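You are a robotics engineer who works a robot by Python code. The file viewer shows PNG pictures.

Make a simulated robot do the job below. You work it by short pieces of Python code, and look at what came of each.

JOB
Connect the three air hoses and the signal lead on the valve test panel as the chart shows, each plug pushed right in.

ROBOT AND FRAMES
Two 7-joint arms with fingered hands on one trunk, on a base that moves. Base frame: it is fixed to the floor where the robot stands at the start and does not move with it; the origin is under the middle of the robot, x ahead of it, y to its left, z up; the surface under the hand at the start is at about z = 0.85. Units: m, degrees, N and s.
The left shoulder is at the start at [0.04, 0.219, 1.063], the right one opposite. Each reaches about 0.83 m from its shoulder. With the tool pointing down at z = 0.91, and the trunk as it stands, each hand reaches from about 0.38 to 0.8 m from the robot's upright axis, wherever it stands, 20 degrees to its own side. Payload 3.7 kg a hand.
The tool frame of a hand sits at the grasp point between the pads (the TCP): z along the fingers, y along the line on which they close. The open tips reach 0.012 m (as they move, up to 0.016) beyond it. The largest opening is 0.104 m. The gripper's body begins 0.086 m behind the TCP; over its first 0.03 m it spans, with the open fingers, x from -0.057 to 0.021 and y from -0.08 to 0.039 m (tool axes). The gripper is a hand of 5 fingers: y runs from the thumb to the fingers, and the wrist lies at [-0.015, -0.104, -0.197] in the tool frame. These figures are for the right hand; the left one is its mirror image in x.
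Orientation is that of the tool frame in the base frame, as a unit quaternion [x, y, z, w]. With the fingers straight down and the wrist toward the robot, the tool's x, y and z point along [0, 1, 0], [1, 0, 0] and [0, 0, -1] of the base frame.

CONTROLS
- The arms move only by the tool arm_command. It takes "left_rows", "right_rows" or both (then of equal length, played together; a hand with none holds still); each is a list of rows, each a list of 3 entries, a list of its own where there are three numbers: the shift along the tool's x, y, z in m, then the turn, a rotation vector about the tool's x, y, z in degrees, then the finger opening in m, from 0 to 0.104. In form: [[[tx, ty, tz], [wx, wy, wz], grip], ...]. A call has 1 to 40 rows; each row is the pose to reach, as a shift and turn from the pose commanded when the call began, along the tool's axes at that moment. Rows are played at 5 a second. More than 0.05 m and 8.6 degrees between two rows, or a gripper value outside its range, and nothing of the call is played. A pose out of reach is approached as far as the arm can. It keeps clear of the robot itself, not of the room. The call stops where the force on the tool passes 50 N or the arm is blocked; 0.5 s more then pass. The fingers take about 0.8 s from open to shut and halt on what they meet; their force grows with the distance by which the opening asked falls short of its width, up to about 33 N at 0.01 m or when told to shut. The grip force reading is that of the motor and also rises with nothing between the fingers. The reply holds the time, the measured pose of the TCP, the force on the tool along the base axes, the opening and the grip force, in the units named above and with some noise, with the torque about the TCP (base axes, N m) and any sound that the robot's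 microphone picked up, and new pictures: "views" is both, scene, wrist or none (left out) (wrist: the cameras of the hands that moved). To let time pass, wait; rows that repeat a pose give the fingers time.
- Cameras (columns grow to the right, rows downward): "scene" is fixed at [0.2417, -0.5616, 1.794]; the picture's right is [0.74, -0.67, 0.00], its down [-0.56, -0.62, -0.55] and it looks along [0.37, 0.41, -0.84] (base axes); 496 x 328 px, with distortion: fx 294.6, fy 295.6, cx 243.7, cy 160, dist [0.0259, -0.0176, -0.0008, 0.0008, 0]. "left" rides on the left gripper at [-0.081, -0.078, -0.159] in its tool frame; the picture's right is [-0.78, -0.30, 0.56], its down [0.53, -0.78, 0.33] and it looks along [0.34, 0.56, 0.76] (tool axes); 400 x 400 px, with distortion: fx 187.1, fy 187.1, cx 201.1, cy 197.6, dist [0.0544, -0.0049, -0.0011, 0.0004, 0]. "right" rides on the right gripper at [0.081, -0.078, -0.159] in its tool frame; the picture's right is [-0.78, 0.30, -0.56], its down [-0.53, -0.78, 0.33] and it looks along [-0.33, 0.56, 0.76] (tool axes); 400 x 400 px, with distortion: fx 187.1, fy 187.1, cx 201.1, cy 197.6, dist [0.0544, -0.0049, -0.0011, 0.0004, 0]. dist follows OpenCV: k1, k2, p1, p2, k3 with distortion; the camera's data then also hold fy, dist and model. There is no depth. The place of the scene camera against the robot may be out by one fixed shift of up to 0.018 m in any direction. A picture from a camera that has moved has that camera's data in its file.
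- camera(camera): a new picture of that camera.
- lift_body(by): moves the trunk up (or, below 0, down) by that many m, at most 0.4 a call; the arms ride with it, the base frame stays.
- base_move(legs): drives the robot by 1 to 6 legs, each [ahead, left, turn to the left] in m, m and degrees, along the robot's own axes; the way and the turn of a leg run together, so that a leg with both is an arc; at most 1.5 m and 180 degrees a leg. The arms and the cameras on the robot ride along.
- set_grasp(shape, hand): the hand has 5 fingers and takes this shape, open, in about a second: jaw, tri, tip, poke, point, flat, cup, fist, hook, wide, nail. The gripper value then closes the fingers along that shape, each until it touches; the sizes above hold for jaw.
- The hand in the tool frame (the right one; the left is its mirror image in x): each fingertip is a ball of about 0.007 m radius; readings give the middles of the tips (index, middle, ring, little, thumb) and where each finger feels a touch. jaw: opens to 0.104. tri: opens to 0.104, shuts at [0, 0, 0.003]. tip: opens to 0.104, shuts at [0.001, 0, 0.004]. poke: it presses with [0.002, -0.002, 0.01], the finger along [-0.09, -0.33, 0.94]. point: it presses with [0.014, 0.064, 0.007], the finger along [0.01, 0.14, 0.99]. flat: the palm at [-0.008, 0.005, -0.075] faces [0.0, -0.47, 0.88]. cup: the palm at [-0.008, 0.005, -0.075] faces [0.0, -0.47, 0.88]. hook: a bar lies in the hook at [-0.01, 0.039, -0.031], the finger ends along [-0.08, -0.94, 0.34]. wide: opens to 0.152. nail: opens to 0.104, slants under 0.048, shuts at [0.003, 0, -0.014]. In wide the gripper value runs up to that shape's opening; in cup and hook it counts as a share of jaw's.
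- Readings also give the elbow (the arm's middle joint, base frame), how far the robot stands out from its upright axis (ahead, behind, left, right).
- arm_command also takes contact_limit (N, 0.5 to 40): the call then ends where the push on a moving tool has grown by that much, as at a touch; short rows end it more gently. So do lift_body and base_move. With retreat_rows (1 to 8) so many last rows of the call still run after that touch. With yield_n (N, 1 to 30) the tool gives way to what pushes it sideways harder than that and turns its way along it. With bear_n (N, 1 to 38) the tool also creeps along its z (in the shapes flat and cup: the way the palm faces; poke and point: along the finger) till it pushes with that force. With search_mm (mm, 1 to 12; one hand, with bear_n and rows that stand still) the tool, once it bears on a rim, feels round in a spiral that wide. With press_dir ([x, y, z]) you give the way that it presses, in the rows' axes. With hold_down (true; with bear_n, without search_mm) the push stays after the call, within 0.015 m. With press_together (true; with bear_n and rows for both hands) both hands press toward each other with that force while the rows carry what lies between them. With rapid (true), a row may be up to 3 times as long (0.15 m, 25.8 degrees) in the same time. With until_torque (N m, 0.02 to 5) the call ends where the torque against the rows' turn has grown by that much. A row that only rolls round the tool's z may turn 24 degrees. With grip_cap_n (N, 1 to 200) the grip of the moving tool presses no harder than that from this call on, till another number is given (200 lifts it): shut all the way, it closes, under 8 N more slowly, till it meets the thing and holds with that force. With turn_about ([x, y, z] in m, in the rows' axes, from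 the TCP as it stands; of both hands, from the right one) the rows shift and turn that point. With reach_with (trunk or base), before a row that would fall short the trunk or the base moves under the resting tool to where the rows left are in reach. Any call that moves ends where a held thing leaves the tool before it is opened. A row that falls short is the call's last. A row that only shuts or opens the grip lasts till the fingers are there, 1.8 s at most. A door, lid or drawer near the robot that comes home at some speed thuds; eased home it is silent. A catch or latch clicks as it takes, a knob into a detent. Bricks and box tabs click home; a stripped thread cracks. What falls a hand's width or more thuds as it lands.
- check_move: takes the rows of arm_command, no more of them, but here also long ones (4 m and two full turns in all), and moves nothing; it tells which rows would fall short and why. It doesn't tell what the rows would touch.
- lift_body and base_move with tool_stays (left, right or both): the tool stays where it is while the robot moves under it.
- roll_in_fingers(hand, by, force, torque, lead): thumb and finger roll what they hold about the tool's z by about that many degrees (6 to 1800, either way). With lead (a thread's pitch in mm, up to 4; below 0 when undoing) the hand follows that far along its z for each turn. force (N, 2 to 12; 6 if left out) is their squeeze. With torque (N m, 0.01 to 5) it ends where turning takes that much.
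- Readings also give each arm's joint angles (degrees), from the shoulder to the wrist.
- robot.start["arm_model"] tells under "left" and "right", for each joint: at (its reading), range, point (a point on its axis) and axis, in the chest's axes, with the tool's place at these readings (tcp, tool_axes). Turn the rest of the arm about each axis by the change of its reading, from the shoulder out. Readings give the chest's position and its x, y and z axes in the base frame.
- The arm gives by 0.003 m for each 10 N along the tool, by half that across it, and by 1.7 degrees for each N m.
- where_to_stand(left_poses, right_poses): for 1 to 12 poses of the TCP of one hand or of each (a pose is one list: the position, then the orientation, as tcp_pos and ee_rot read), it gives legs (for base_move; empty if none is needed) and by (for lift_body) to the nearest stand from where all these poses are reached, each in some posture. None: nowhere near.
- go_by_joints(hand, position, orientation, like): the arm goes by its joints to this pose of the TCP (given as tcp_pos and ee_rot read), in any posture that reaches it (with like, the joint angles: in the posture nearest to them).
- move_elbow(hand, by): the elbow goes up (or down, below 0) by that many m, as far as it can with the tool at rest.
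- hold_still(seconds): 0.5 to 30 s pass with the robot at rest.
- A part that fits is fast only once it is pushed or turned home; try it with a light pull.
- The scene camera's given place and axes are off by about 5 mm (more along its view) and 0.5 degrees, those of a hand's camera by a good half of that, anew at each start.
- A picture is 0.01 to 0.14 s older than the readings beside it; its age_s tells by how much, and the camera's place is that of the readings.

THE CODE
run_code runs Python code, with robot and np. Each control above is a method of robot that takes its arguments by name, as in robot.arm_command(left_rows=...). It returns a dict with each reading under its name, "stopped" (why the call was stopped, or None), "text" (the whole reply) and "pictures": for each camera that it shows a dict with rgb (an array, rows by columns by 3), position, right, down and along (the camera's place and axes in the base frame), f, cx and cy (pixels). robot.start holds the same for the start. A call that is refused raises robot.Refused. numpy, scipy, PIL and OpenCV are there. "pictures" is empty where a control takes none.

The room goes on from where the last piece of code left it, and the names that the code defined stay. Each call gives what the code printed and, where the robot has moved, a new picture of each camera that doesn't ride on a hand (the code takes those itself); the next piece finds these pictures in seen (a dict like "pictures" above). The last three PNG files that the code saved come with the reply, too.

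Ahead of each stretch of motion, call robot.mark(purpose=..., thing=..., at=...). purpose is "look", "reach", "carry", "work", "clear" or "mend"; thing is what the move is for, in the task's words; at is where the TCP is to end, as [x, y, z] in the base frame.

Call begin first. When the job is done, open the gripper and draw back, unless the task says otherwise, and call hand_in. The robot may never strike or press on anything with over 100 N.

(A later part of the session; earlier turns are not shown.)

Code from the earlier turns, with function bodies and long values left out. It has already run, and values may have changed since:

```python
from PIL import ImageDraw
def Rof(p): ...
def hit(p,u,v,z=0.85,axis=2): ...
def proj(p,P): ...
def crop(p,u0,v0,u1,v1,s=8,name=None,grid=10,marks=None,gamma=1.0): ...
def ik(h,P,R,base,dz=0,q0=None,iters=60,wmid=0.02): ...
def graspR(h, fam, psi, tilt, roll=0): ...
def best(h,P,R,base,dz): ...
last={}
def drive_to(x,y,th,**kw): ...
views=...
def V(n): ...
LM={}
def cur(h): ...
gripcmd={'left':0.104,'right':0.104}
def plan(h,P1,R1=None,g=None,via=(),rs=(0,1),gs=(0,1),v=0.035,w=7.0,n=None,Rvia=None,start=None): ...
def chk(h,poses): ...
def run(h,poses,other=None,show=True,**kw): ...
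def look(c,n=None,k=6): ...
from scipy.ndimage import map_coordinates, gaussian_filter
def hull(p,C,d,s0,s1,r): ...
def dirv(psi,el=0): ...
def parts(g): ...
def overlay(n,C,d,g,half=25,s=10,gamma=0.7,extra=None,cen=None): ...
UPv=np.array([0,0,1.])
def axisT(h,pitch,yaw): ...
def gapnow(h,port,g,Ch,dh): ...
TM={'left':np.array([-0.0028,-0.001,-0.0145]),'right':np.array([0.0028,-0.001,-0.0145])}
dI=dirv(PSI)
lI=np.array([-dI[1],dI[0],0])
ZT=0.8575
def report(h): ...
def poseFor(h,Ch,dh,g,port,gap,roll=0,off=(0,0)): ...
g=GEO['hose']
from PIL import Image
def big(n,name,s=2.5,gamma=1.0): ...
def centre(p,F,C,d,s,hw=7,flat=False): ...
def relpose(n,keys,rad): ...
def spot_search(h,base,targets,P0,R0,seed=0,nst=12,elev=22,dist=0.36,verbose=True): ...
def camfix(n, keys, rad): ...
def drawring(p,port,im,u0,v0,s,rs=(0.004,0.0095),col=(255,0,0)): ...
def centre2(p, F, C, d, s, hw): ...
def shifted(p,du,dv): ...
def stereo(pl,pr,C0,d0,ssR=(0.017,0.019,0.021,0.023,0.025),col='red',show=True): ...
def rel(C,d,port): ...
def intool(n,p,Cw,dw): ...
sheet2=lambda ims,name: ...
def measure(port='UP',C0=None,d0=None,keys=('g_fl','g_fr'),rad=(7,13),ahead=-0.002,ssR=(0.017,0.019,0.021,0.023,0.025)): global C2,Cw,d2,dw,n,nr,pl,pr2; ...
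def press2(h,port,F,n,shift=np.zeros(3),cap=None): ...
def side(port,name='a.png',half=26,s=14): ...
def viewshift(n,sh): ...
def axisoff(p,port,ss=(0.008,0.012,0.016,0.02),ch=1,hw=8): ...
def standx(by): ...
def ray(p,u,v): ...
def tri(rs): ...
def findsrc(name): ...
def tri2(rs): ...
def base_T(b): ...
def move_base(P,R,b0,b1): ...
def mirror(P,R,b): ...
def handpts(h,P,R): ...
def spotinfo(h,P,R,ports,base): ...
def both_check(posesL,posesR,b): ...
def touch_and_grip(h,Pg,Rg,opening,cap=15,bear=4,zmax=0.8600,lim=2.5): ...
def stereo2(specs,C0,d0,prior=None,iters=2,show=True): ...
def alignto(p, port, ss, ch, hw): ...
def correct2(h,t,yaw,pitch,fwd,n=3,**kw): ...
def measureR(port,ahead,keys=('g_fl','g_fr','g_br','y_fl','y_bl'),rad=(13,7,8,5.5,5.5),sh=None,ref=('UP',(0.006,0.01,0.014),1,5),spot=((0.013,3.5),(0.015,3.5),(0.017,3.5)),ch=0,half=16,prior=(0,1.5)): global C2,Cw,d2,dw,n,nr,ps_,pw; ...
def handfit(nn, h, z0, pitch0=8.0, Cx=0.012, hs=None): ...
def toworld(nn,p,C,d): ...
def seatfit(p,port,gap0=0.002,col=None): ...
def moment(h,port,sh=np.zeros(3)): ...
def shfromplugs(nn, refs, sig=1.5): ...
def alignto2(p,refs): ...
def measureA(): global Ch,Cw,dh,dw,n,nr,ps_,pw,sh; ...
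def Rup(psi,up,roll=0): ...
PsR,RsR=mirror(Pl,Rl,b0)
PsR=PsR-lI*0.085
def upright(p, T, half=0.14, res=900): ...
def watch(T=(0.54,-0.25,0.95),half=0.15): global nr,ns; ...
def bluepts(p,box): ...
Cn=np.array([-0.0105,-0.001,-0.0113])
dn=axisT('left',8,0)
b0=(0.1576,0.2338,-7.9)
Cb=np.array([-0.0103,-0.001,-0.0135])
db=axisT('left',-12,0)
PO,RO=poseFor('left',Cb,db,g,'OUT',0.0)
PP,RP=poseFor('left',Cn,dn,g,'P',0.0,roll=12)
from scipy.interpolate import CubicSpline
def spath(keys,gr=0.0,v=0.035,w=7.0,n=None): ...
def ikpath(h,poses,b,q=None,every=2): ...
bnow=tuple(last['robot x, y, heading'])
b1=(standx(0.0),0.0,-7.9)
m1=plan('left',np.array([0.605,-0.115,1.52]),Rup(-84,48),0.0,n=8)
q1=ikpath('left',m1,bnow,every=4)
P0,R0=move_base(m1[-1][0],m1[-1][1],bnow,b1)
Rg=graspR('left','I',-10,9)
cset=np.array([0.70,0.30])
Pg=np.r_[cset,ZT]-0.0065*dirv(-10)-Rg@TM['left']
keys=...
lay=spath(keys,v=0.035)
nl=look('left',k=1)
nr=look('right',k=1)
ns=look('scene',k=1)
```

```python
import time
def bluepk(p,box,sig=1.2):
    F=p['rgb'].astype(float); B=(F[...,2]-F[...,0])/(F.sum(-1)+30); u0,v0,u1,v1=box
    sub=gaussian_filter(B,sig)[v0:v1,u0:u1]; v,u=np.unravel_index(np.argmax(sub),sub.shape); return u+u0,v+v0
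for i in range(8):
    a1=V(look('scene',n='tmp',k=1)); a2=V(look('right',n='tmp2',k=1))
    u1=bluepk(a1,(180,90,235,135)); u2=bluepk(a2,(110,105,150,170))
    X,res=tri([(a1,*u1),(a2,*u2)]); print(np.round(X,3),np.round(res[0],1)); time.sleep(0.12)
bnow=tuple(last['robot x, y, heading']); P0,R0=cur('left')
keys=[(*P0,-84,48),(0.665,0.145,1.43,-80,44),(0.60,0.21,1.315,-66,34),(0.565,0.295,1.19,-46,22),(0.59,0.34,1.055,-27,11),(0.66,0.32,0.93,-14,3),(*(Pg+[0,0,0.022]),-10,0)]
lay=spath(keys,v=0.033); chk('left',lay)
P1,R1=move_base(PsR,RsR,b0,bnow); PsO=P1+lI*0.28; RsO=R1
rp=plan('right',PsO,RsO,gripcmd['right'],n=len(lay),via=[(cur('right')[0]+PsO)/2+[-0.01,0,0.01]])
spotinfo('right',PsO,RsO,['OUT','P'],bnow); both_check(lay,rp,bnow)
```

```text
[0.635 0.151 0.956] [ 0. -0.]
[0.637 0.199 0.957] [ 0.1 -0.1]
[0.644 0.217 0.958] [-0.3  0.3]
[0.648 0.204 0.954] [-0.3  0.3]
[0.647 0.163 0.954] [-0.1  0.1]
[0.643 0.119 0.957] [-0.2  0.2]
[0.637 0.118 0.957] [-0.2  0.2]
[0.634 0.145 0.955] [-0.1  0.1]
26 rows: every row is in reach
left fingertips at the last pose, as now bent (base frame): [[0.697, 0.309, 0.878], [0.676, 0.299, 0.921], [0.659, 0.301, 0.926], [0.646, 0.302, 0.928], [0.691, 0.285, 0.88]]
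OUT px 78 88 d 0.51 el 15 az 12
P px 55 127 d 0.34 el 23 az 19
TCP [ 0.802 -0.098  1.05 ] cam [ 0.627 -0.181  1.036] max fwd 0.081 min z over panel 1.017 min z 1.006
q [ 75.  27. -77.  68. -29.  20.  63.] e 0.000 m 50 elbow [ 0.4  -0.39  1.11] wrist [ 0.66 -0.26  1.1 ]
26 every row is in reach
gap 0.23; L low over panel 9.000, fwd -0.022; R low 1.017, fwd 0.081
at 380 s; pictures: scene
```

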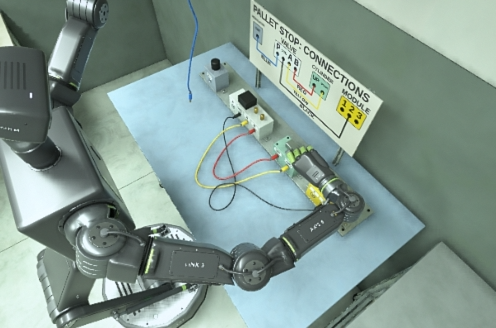

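```python
robot.mark(purpose="carry",thing="blue hose: lay it down and bring its plug in front of OUT",at=[float(a) for a in lay[-1][0]])
r=run('left',lay,other=rp,show=False); report('left'); report('right')
nl=look('left',k=6); nr=look('right',k=6); ns=look('scene',k=6)
big(nl,'a.png',2.5); big(ns,'b.png',2.5); big(nr,'c.png',2.5)
```

```text
left tcp [0.6922, 0.3002, 0.8655] F [0.  0.7 0. ] w 0.0066 gf 6.6 touch [[-0.0025, 0.0047, -0.0123], None, None, None, [-0.0029, -0.0077, -0.014]] tips [-0.0046, 0.0101, -0.013] [-0.0029, -0.0131, -0.0153] q [56.1, 50.2, -65.7, 94.2, 34.0, -104.5, 126.7] stop None []
right tcp [0.8017, -0.0997, 1.0499] F [-0.4  0.1  0.3] w 0.0287 gf 0.1 touch None tips [0.0028, 0.0214, -0.0122] [0.002, -0.0232, -0.0149] q [65.6, 25.4, -61.3, 70.0, -56.6, 25.0, 79.1] stop None []
at 387 s; pictures: scene, a.png, b.png, c.png
```

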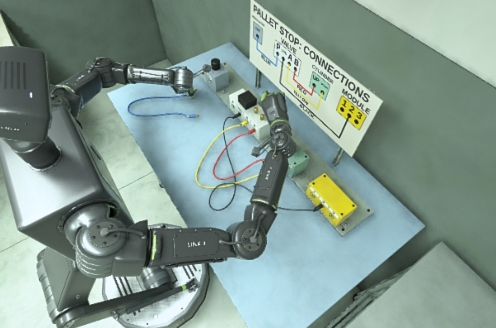

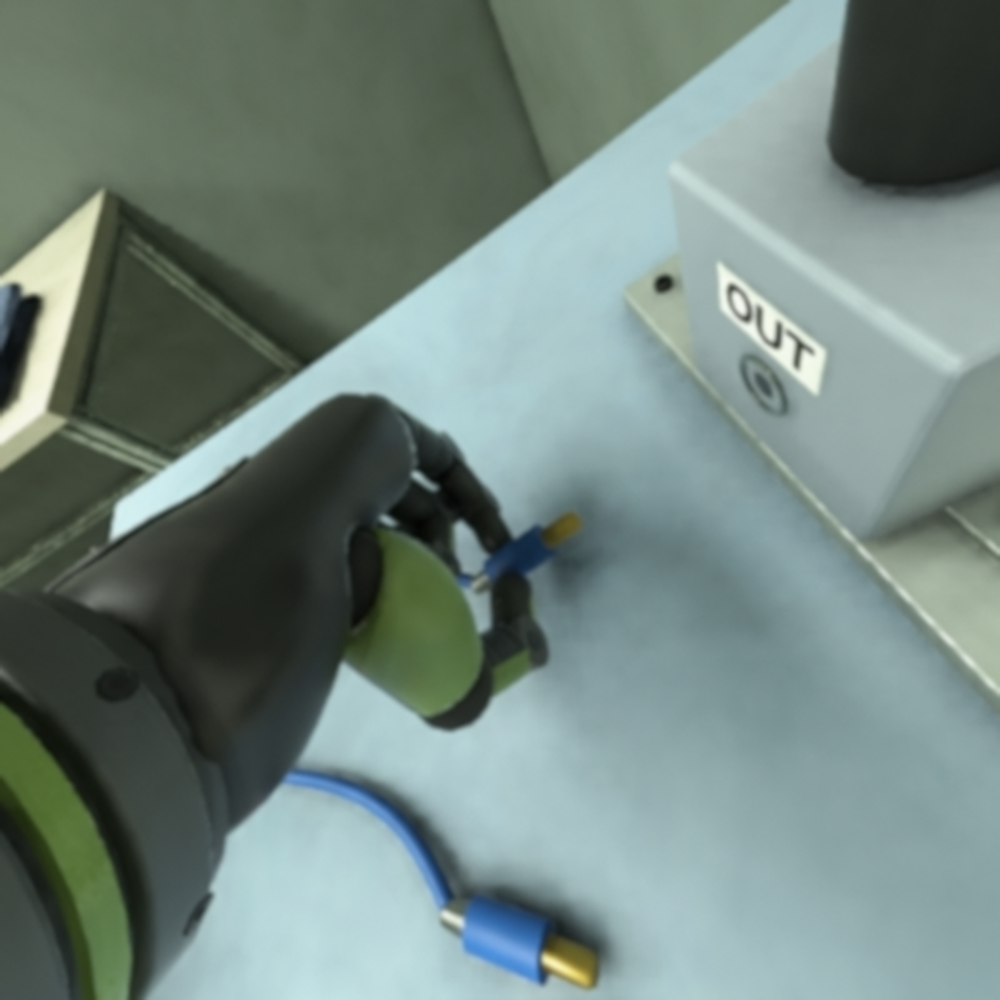

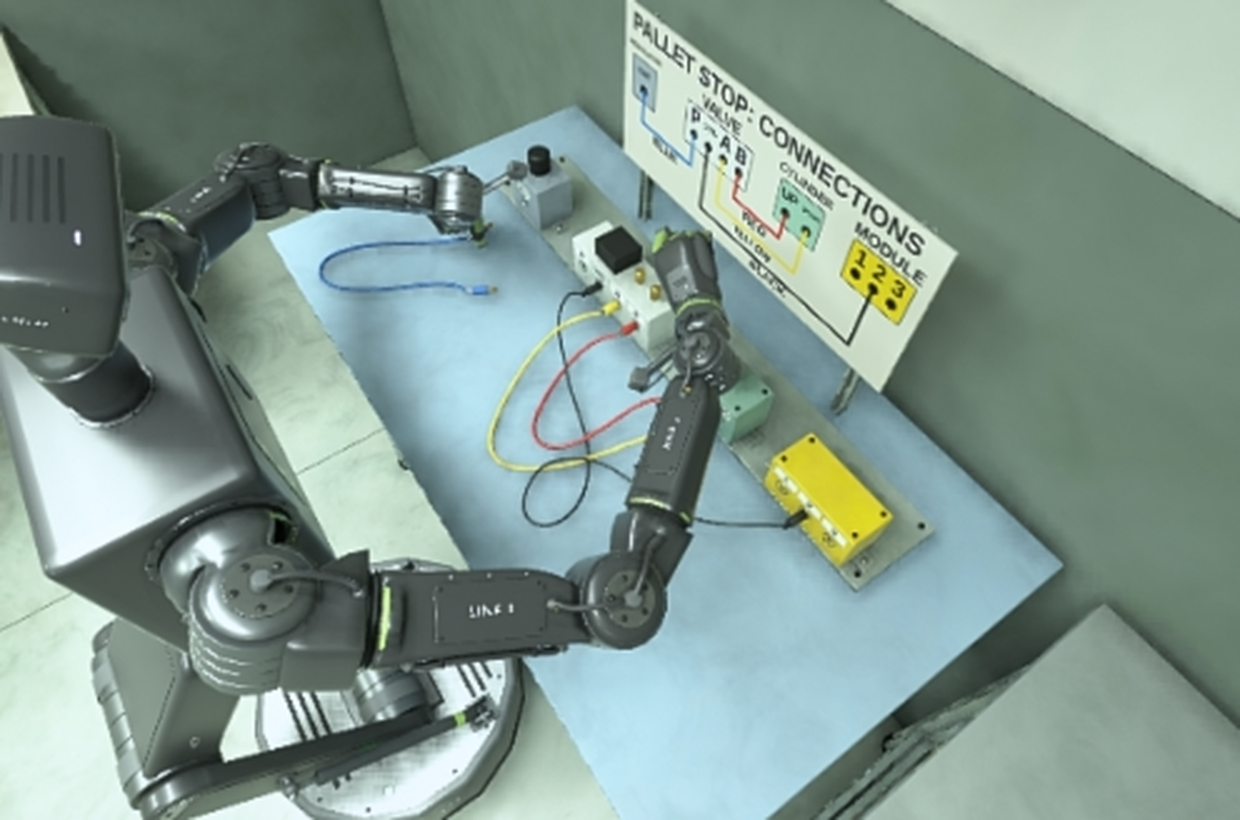

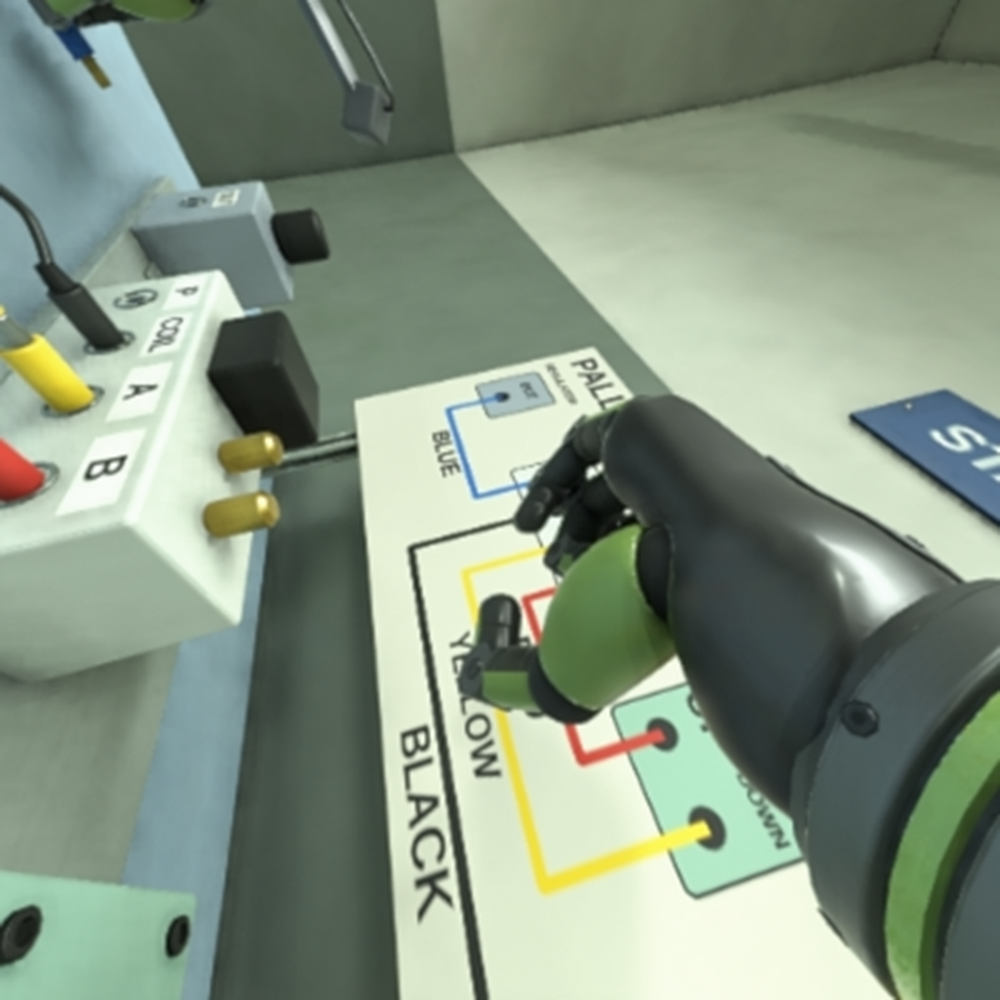

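```python
pl=V(nl); pr=V(nr); P,R=cur('left')
Cw=P+R@Cn; dw=R@dn
sheet2([overlay(pl,Cw,dw,g,half=32,s=11),overlay(pr,Cw,dw,g,half=28,s=12,cen=(34,26))],'a.png')
print(Cw,dw)
```

```text
[0.7005 0.2977 0.8783] [ 0.9842 -0.1758  0.0192]
at 387 s; pictures: a.png
```

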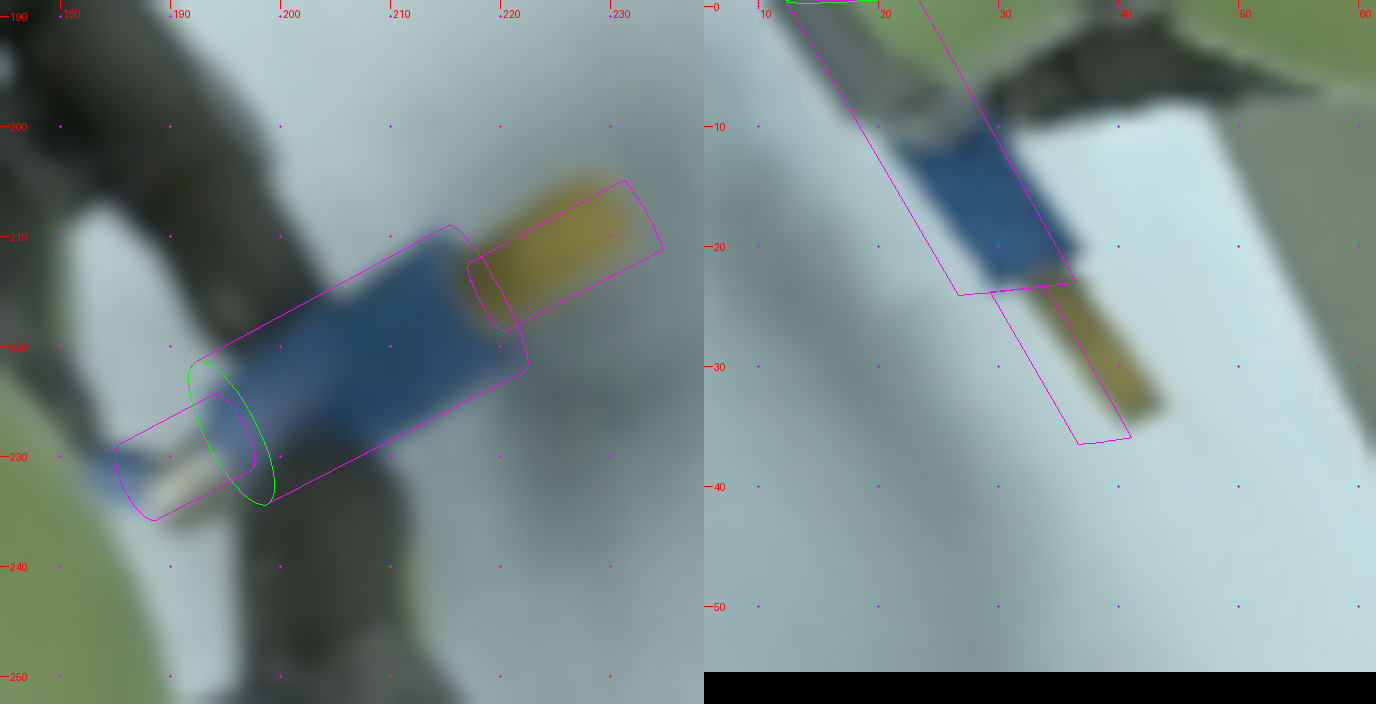

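```python
def dark(p,ch): return p['rgb'][...,ch].astype(float)
prs=shifted(pr,0,0)
C0=Cw+np.array([0,0,0.002]); d0=dirv(-10,9)
specs=[(pl,dark(pl,0),[(0.005,10.5,13.8),(0.009,10.5,13.8)],0.3,1.5),(pl,dark(pl,2),[(0.0165,7,8.0),(0.019,7,8.0),(0.022,7,8.0),(0.024,7,8.0)],0.3,1.5),
       (pr,dark(pr,1),[(0.004,6.5,None),(0.007,6.5,None),(0.010,6.5,None)],0.3,9),(pr,dark(pr,2),[(0.017,4.5,None),(0.020,4.5,None),(0.023,4.5,None),(0.025,4.5,None)],0.3,9)]
C1,d1=stereo2(specs,C0,d0,iters=3); print(C1,d1,np.degrees(np.arcsin(d1[2])))
Ch,dh=intool(nl,pl,C1,d1)
sheet2([overlay(pl,C1,d1,g,half=32,s=11),overlay(pr,C1,d1,g,half=28,s=12,cen=(34,26))],'a.png')
# regulator geometry from the left picture
for nm,(u,v) in {'top fl':(268.5,66),'top fr':(381,148),'knob base front':(340,68),'knob base l':(332,58),'knob base near':(365,74)}.items():
    X=hit(pl,u,v,0.946); t=X-LM['OUT']; print(nm,np.round([t@dI,t@lI],4))
im=crop(pl,280,125,330,180,14,None,grid=10); drawring(pl,'OUT',im,280,125,14); im2=crop(pr,55,60,105,105,14,None,grid=10); drawring(pr,'OUT',im2,55,60,14); sheet2([im,im2],'b.png')
```

```text
s5:-0.08/13.8 s9:0.02/13.8 s16:0.04/7.5 s19:0.04/7.6 s22:0.06/7.8 s24:-0.11/7.8 s4:-0.03/8.1 s7:-0.01/8.1 s10:-0.01/8.1 s17:-0.02/4.4 s20:0.03/4.4 s23:0.00/4.4 s25:0.06/4.1 
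res [-0.3  0.1  0.1  0.1  0.2 -0.4 -0.1 -0.  -0.  -0.1  0.1 -0.   0.2]
[0.7002 0.2956 0.8806] [ 0.97   -0.1391  0.1995] 11.505760300934995
in hand C [-0.0107 -0.0024 -0.0115] pitch -2.5 yaw 2.0 tip [-0.0387 -0.0014 -0.0127]
top fl [0.0026 0.0462]
top fr [ 0.0018 -0.0433]
knob base front [0.0222 0.0078]
knob base l [0.0248 0.0177]
knob base near [ 0.0249 -0.0051]
at 387 s; pictures: a.png, b.png
```

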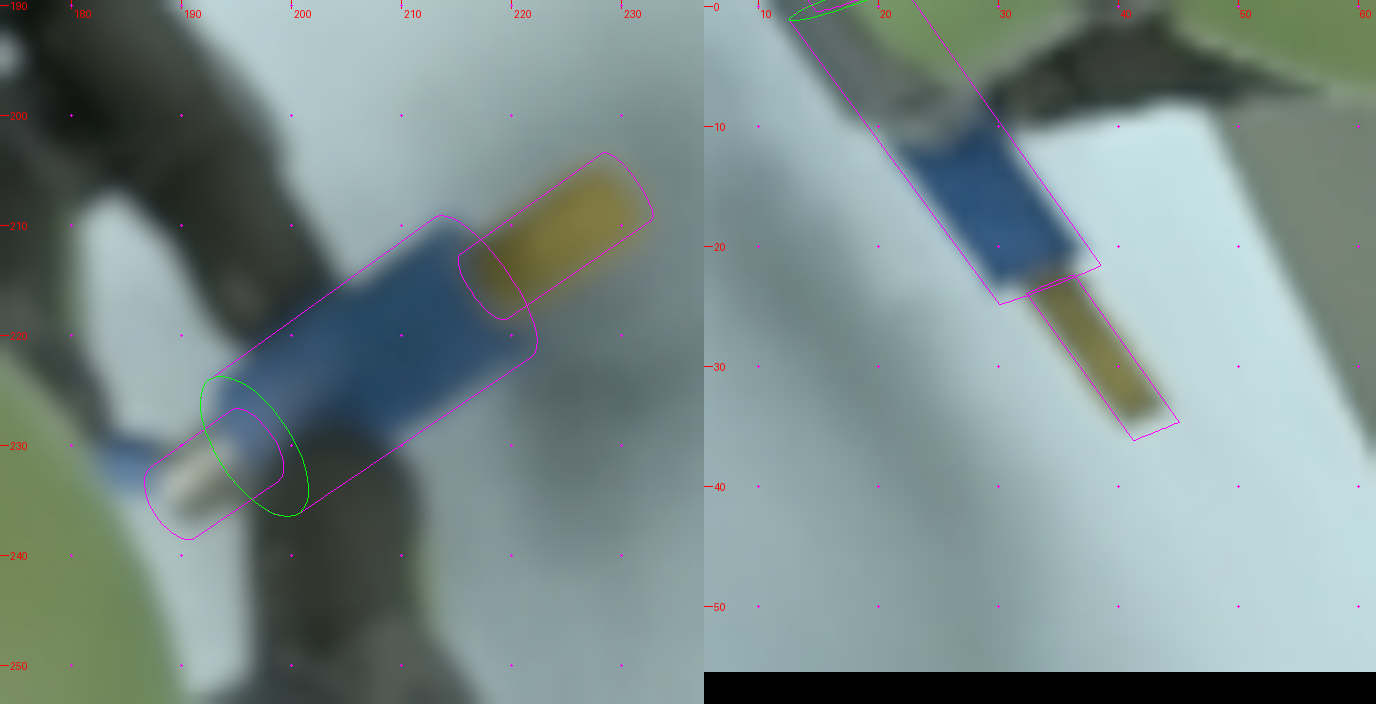

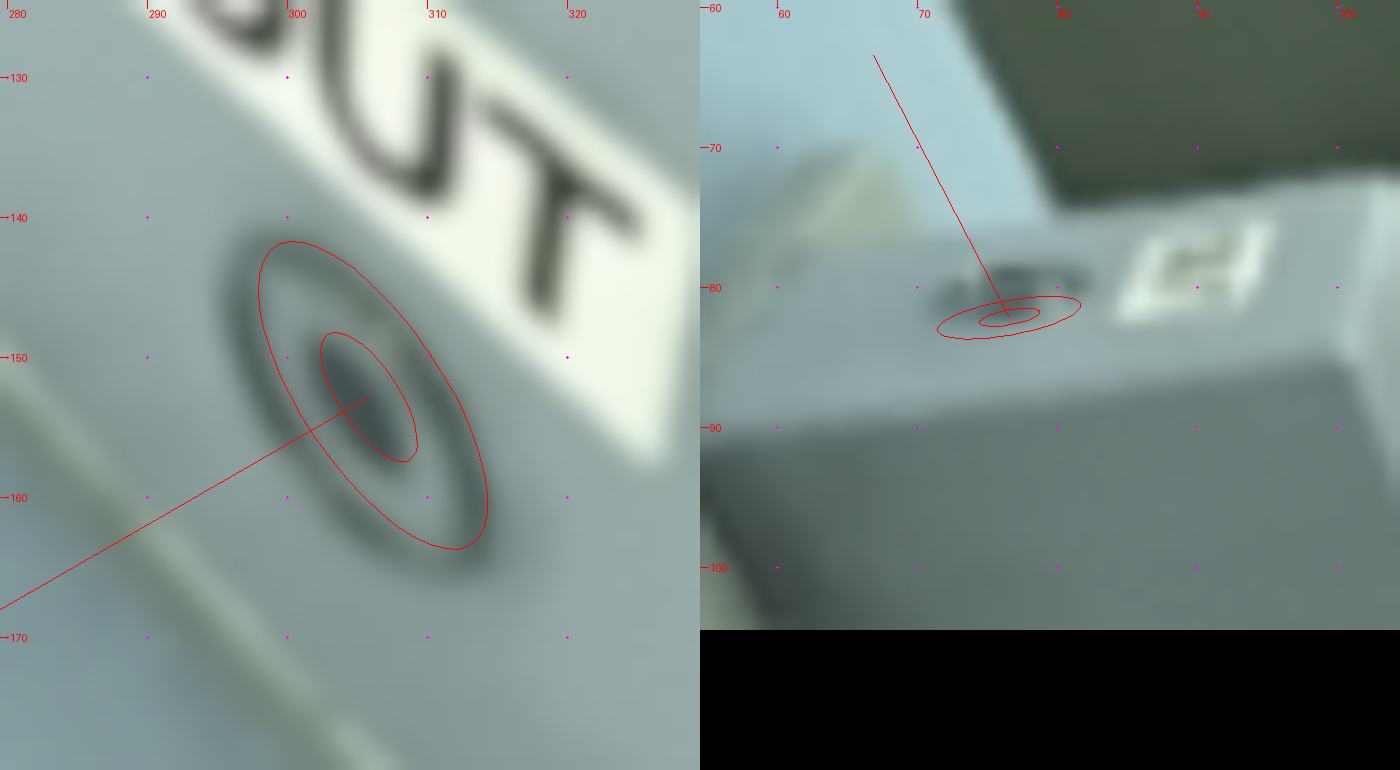

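```python
nRO=look('right',k=16); pRO=V(nRO)
def enh(p,u0,v0,u1,v1,s=20):
    a=p['rgb'][v0:v1,u0:u1].astype(float).mean(-1); a=(a-a.min())/(a.max()-a.min())*255
    im=Image.fromarray(a.astype(np.uint8)).resize(((u1-u0)*s,(v1-v0)*s),Image.BICUBIC).convert('RGB'); d=ImageDraw.Draw(im)
    for u in range(u0,u1):
        if u%2==0: d.text(((u-u0+.5)*s-5,2),str(u),fill=(255,0,0))
    for v in range(v0,v1):
        if v%2==0: d.text((2,(v-v0+.5)*s-5),str(v),fill=(255,0,0))
    for u in range(u0+u0%2,u1,2):
        for v in range(v0+v0%2,v1,2): d.point([((u-u0+.5)*s,(v-v0+.5)*s)],fill=(255,0,255))
    return im
uP=proj(pRO,LM['P'])[0]; print(proj(pRO,LM['OUT']),uP)
i1=enh(pRO,66,73,86,88,34); i2=enh(pRO,42,108,68,128,26); drawring(pRO,'P',i2,42,108,26)
sheet2([i1,i2],'a.png')
# thumb ball silhouette
P,R=cur('left')
for u,v in [(56,8),(62,8.5),(68,7.5),(74,5),(25,11.5),(40,8)]:
    o=np.array(pr['position']); dd=ray(pr,u,v); ot=R.T@(o-P); dt=R.T@dd
    print((u,v),[np.round(ot+dt*(yy-ot[1])/dt[1],4).tolist() for yy in(-0.04,-0.025)])
for roll in [0,8,12]:
    PO,RO=poseFor('left',Ch,dh,g,'OUT',0.020,roll=roll); ap=plan('left',PO,RO,0.0,via=[np.r_[P[:2]+0.012*dI[:2],PO[2]+0.003]],v=0.014,w=3); chk('left',ap); print(np.round(ikpath('left',ap[-1:],bnow)))
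```

```text
[[76.6305 82.1641]] [ 53.5442 121.4915]
(56, 8) [[-0.0187, -0.04, -0.0657], [-0.0178, -0.025, -0.0624]]
(62, 8.5) [[-0.0209, -0.04, -0.0731], [-0.02, -0.025, -0.0701]]
(68, 7.5) [[-0.0218, -0.04, -0.0818], [-0.0209, -0.025, -0.079]]
(74, 5) [[-0.0214, -0.04, -0.0915], [-0.0206, -0.025, -0.0891]]
(25, 11.5) [[-0.0131, -0.04, -0.0238], [-0.012, -0.025, -0.0191]]
(40, 8) [[-0.0143, -0.04, -0.0453], [-0.0132, -0.025, -0.0413]]
7 rows: every row is in reach
left fingertips at the last pose, as now bent (base frame): [[0.761, 0.301, 0.9], [0.748, 0.29, 0.947], [0.732, 0.291, 0.954], [0.721, 0.292, 0.959], [0.756, 0.278, 0.902]]
0 [0.753 0.292 0.888] [  73.   36.  -77.   63.   44. -103.  111.] e 0.000 m 12 elbow [0.48 0.34 1.11]
[  73.   36.  -77.   63.   44. -103.  111.]
8 rows: every row is in reach
left fingertips at the last pose, as now bent (base frame): [[0.761, 0.3, 0.902], [0.747, 0.283, 0.946], [0.731, 0.284, 0.953], [0.719, 0.284, 0.958], [0.756, 0.278, 0.901]]
0 [0.753 0.294 0.889] [  73.   33.  -80.   63.   37. -106.  112.] e 0.000 m 9 elbow [0.48 0.32 1.1 ]
[  73.   33.  -80.   63.   37. -106.  112.]
9 rows: every row is in reach
left fingertips at the last pose, as now bent (base frame): [[0.761, 0.3, 0.903], [0.747, 0.28, 0.945], [0.731, 0.28, 0.953], [0.719, 0.28, 0.957], [0.756, 0.277, 0.9]]
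0 [0.753 0.295 0.889] [  73.   32.  -81.   62.   34. -108.  113.] e 0.000 m 7 elbow [0.48 0.32 1.1 ]
[  73.   32.  -81.   62.   34. -108.  113.]
at 387 s; pictures: scene, a.png
```

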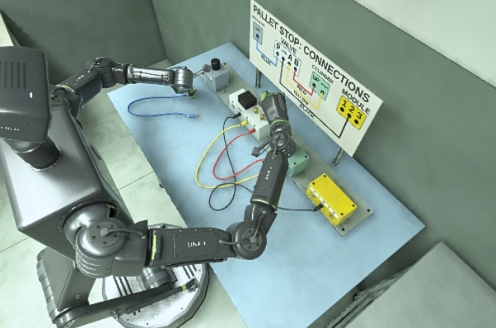

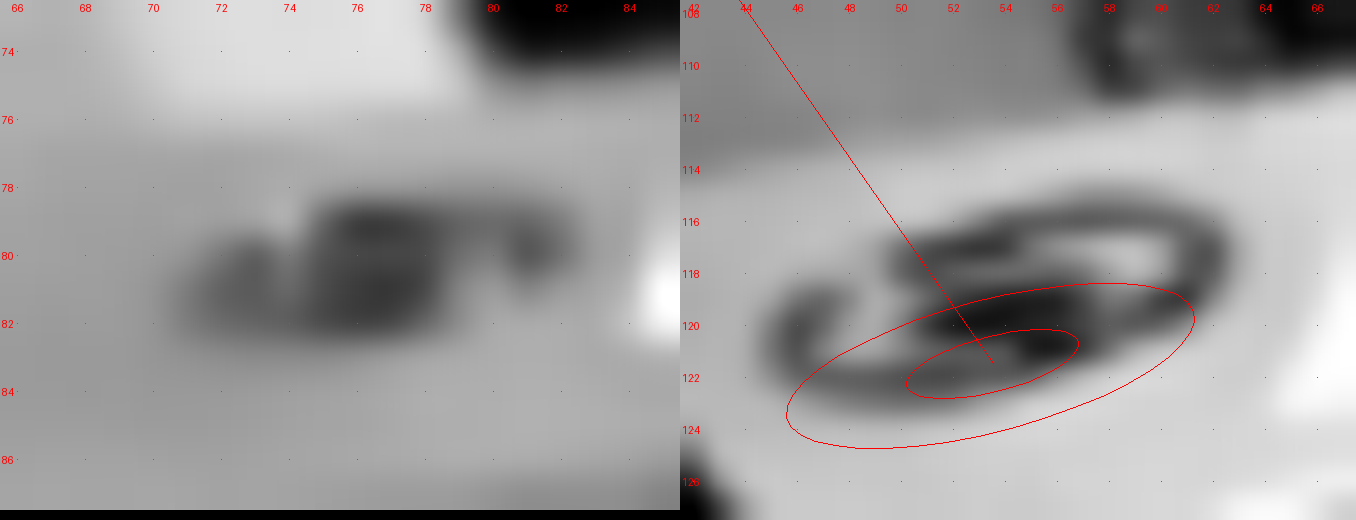

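```python
Ch=Ch-dh*0.0007
for port,ss_,ch,hw in [('COIL',(0.008,0.012,0.016),1,9),('A',(0.006,0.01,0.014,0.018),2,12)]: axisoff(pRO,port,ss=ss_,ch=ch,hw=hw)
PO,RO=poseFor('left',Ch,dh,g,'OUT',0.020,roll=5); P,R=cur('left')
ap=plan('left',PO,RO,0.0,via=[np.r_[P[:2]+0.015*dI[:2],PO[2]+0.003]],v=0.014,w=3)
robot.mark(purpose="carry",thing="blue hose plug, to the regulator OUT port",at=[float(a) for a in PO])
r=run('left',ap,show=False); report('left'); print(gapnow('left','OUT',g,Ch,dh))
nl=look('left',k=8); nr=look('right',k=12); pl=V(nl); pr=V(nr); P,R=cur('left'); Cw=P+R@Ch; dw=R@dh
def ovr(p,C,d,port,half,s):
    cen=proj(p,(C+LM[port])/2+d*0.008)[0]; im=overlay(p,C,d,g,half=half,s=s,cen=cen); u0=int(np.clip(cen[0]-half,0,400-2*half)); v0=int(np.clip(cen[1]-half,0,400-2*half)); drawring(p,port,im,u0,v0,s); return im
sheet2([ovr(pl,Cw,dw,'OUT',35,10),ovr(pr,Cw,dw,'OUT',25,14)],'a.png'); big(nl,'b.png',2)
```

```text
COIL axis off px [[1.71, 12.44], [1.58, 12.62], [1.52, 12.82]]
A axis off px [[1.03, 18.33], [2.24, 15.04], [2.14, 15.24], [2.27, 15.51]]
left tcp [0.7556, 0.2921, 0.8879] F [ 0.4  0.2 -0.3] w 0.0066 gf 6.4 touch [[-0.0034, 0.0049, -0.0121], None, None, None, [-0.0023, -0.0084, -0.0134]] tips [-0.0046, 0.0101, -0.013] [-0.0029, -0.0131, -0.0153] q [68.6, 33.7, -71.0, 63.7, 33.4, -107.3, 109.7] stop None []
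gap 18.1 mm, pin tip left -0.9 up -0.6
at 389 s; pictures: scene, a.png, b.png
```

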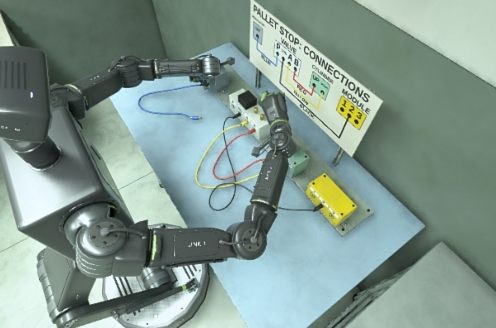

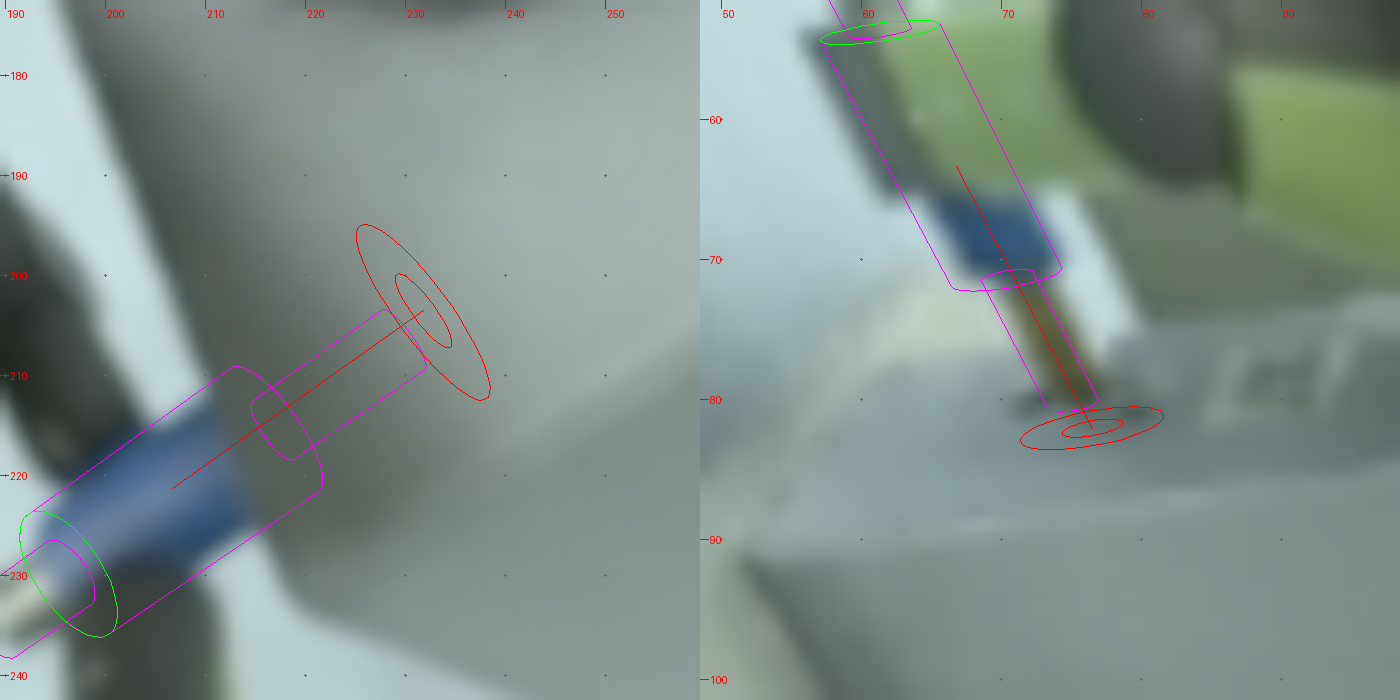

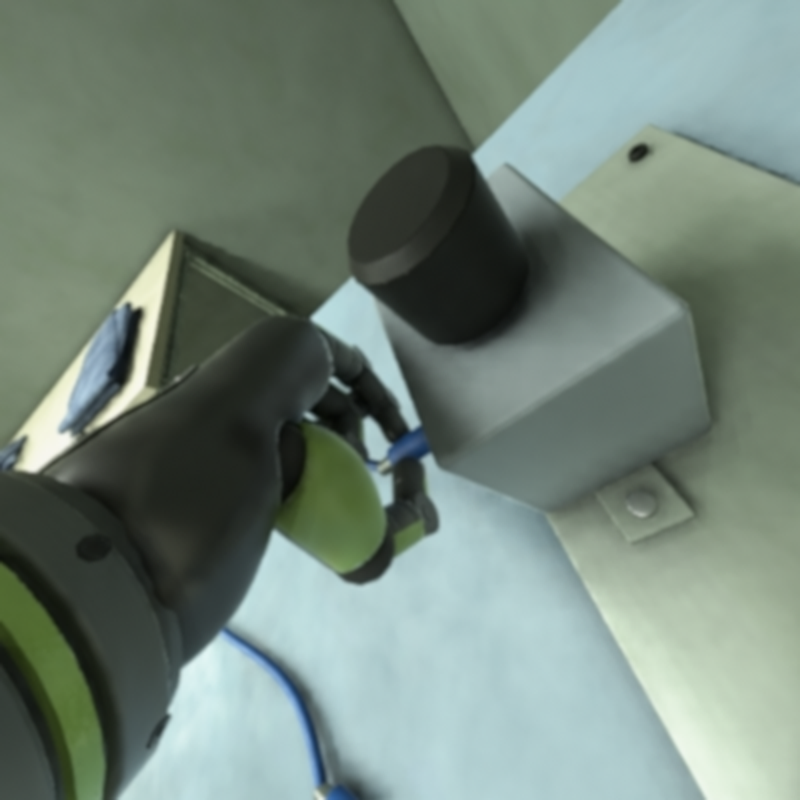

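```python
nprev=[k for k in views if k.startswith('L')][-2]; print(nprev,nl); pp=V(nprev)
def edgeoff(p,lat,z,fw,hw=4,sign=0,F=None):
    # lateral position (mm) of a dI-parallel edge assumed at height z
    F=p['rgb'].astype(float).mean(-1) if F is None else F
    ks=np.linspace(-hw,hw,81)*1e-3; base=LM['OUT']+lI*lat; base=np.r_[base[:2],z]
    prof=np.mean([map_coordinates(F,proj(p,base+dI*f+ks[:,None]*lI).T[::-1],order=1) for f in fw],0)
    gd=np.gradient(gaussian_filter(prof,2),ks*1e3); y=np.abs(gd) if sign==0 else sign*gd; i=np.argmax(y); w=np.clip(y-0.6*y[i],0,None)*(np.abs(np.arange(81)-i)<12)
    return round(float((w*ks).sum()/w.sum()*1e3+lat*1e3),2),round(float(gd[i]),1)
for nm,p in [('prev',pp),('now',pl)]:
    t=p['position']-LM['OUT']; print(nm,'cam',np.round([t@dI,t@lI,t[2]],4))
    print('  bottom right',[edgeoff(p,-0.045,0.8635,np.linspace(a,b,5),hw=6,sign=-1) for a,b in [(0.004,0.012),(0.012,0.02)]])
    print('  top left',[edgeoff(p,0.045,0.946,np.linspace(a,b,5),hw=5,sign=1) for a,b in ([(0.008,0.02),(0.02,0.034)] if nm=='prev' else [(0.066,0.072),(0.072,0.078)])])
    print('  top right',[edgeoff(p,-0.045,0.946,np.linspace(a,b,5),hw=4,sign=1) for a,b in [(0.004,0.008),(0.008,0.011)]])
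def drawbox(p,name,box,s):
    im=crop(p,*box,s,None,grid=20); dr=ImageDraw.Draw(im)
    for lat,z in [(-0.045,0.946),(0.045,0.946),(-0.045,0.8635),(0,0.8992)]:
        b=LM['OUT']+lI*lat; b=np.r_[b[:2],z]; q=(proj(p,b+dI*np.linspace(0,0.08,9)[:,None])-box[:2]+.5)*s; dr.line([tuple(a) for a in q],fill=(255,0,0))
    return im
sheet2([drawbox(pp,None,np.array([240,0,400,230]),4),drawbox(pl,None,np.array([165,60,365,280]),4)],'a.png')
```

```text
L198 L202
prev cam [-0.0556 -0.0796  0.1358]
  bottom right [(-48.75, -12.1), (-49.04, -8.8)]
  top left [(47.56, 2.4), (47.27, 1.8)]
  top right [(-43.96, 78.2), (-42.39, 69.0)]
now cam [ 0.0421 -0.0929  0.1357]
  bottom right [(-49.33, -7.7), (-49.5, -6.8)]
  top left [(45.72, 5.8), (44.26, 0.5)]
code203:9: RuntimeWarning: invalid value encountered in scalar divide
  return round(float((w*ks).sum()/w.sum()*1e3+lat*1e3),2),round(float(gd[i]),1)
  top right [(nan, -2.1), (nan, -0.6)]
at 389 s; pictures: a.png
```

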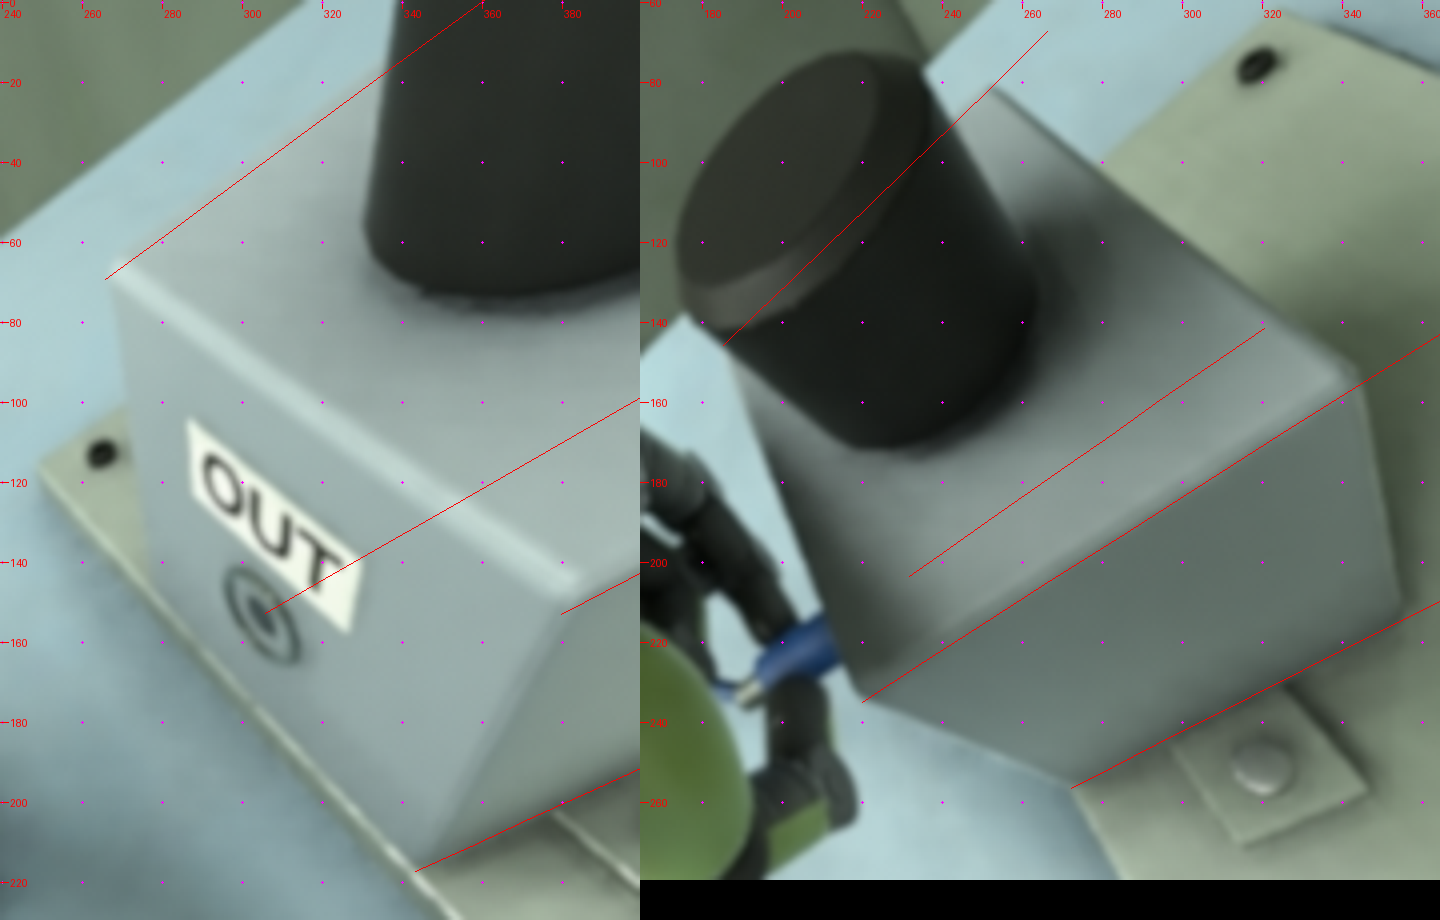

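```python
def strip(p,lat,z,f0,f1,hw=0.008,s=20):
    ks=np.arange(hw,-hw,-0.001/s); fs=np.arange(f1,f0,-0.001/s*2); base=LM['OUT']+lI*lat; base=np.r_[base[:2],z]
    X=base+fs[:,None,None]*dI+ks[None,:,None]*lI; q=proj(p,X.reshape(-1,3))
    a=map_coordinates(p['rgb'].astype(float).mean(-1),q.T[::-1],order=3,mode='nearest').reshape(X.shape[:2]); a=(a-a.min())/(np.ptp(a))*255
    im=Image.fromarray(a.astype(np.uint8)).convert('RGB'); d=ImageDraw.Draw(im)
    for k in range(-7,8): x=(hw-k*1e-3)*1e3*s; d.line([(x,0),(x,10 if k else im.height)],fill=(255,0,0)); d.text((x-4,12),str(k),fill=(255,0,0))
    return im
sheet2([strip(pp,-0.045,0.8635,-0.006,0.04),strip(pl,-0.045,0.8635,-0.006,0.04),strip(pp,-0.045,0.946,-0.006,0.012),strip(pl,-0.045,0.946,-0.006,0.04)],'a.png')
sheet2([strip(pp,0.045,0.946,-0.006,0.04),strip(pl,0.045,0.946,0.05,0.09),strip(pp,0.0,0.8992-0.0,-0.008,0.008,hw=0.012)],'b.png')
```

```text
at 389 s; pictures: a.png, b.png
```

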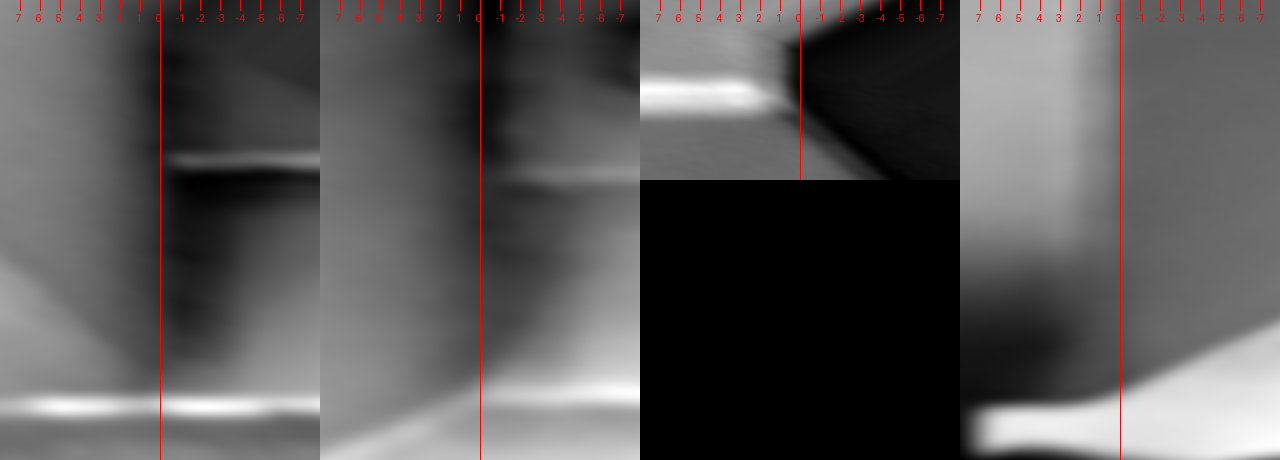

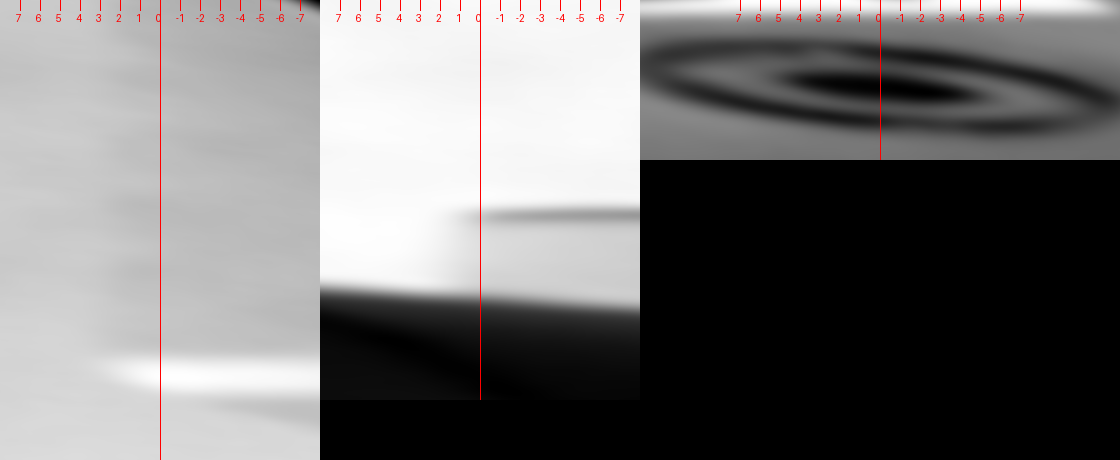

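```python
def pxmm(p,port):
    q=proj(p,np.array([LM[port]-dI*0.015,LM[port]-dI*0.014,LM[port]-dI*0.015+UPv*0.001])); t=(q[1]-q[0])/np.linalg.norm(q[1]-q[0]); nr_=np.array([t[1],-t[0]]); return nr_,(q[2]-q[0])@nr_
for k,o in [('A',2.2),('COIL',1.6),('P',1.46),('OUT',0.71)]:
    nr_,s_=pxmm(pRO,k); print(k,np.round(nr_,2),'px/mm %.2f'%s_,'offset mm %.2f'%(o/s_))
print('now',[axisoff(pr,port,ss=ss_,ch=ch,hw=hw) for port,ss_,ch,hw in [('COIL',(0.008,0.012,0.016),1,9),('A',(0.01,0.014,0.018),2,12)]])
print(proj(pr,LM['OUT']),proj(pRO,LM['OUT']))
def measO(nl,nr,oR=0.8,shl=-0.0008,prior=None):
    pl=viewshift(nl,lI*shl); pr=V(nr)
    o=np.mean([axisoff(pr,port,ss=ss_,ch=ch,hw=hw) for port,ss_,ch,hw in [('COIL',(0.008,0.012,0.016),1,9),('A',(0.01,0.014,0.018),2,12)]])-1.91+oR
    pr=shifted(pr,*(o*pxmm(pr,'OUT')[0]))
    Cw,dw=toworld(nl,pl,Ch,dh); print('by hand model:',end=' '); rel(Cw,dw,'OUT')
    pts=[]
    for s,hw,ch in [(0.009,5.5,0),(0.0165,3.5,2),(0.0185,3.5,2),(0.0205,3.5,2),(0.0225,3.5,2)]:
        o,w,q=centre(pr,dark(pr,ch),Cw,dw,s,hw); print('s%.0f: %.2f px w %.1f'%(s*1e3,o,w),end='; ')
    print(); return pl,pr,Cw,dw
pl2,pr2,Cw,dw=measO(nl,nr)
u,v=proj(pr2,LM['OUT'])[0]; im=enh(pr2,62,62,86,86,30); dr=ImageDraw.Draw(im); drawring(pr2,'OUT',im,62,62,30)
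for s0,s1,r_ in parts(g):
    h=(hull(pr2,Cw,dw,s0,s1,r_)-[62,62]+.5)*30; dr.line([tuple(a) for a in h]+[tuple(h[0])],fill=(255,0,255))
sheet2([im,ovr(pl2,Cw,dw,'OUT',35,10)],'a.png')
```

```text
A [ 0.72 -0.69] px/mm 1.01 offset mm 2.17
COIL [ 0.78 -0.63] px/mm 0.88 offset mm 1.83
P [ 0.82 -0.57] px/mm 0.77 offset mm 1.90
OUT [ 0.89 -0.46] px/mm 0.52 offset mm 1.36
COIL axis off px [[1.6, 12.55], [1.55, 12.6], [1.46, 12.84]]
A axis off px [[2.14, 14.96], [2.1, 15.29], [2.23, 15.59]]
now [np.float64(1.5349236139353835), np.float64(2.1579982227075742)]
[[76.5563 82.0735]] [[76.6305 82.1641]]
COIL axis off px [[1.6, 12.55], [1.55, 12.6], [1.46, 12.84]]
A axis off px [[2.14, 14.96], [2.1, 15.29], [2.23, 15.59]]
by hand model: tip: ahead -2.8 left -1.3 up 0.6; axis yaw -0.1 pitch up -0.3
s9: -0.60 px w 6.7; s16: -0.27 px w 4.0; s18: -0.28 px w 4.0; s20: -0.30 px w 4.0; s22: -0.36 px w 3.8;
at 389 s; pictures: a.png
```

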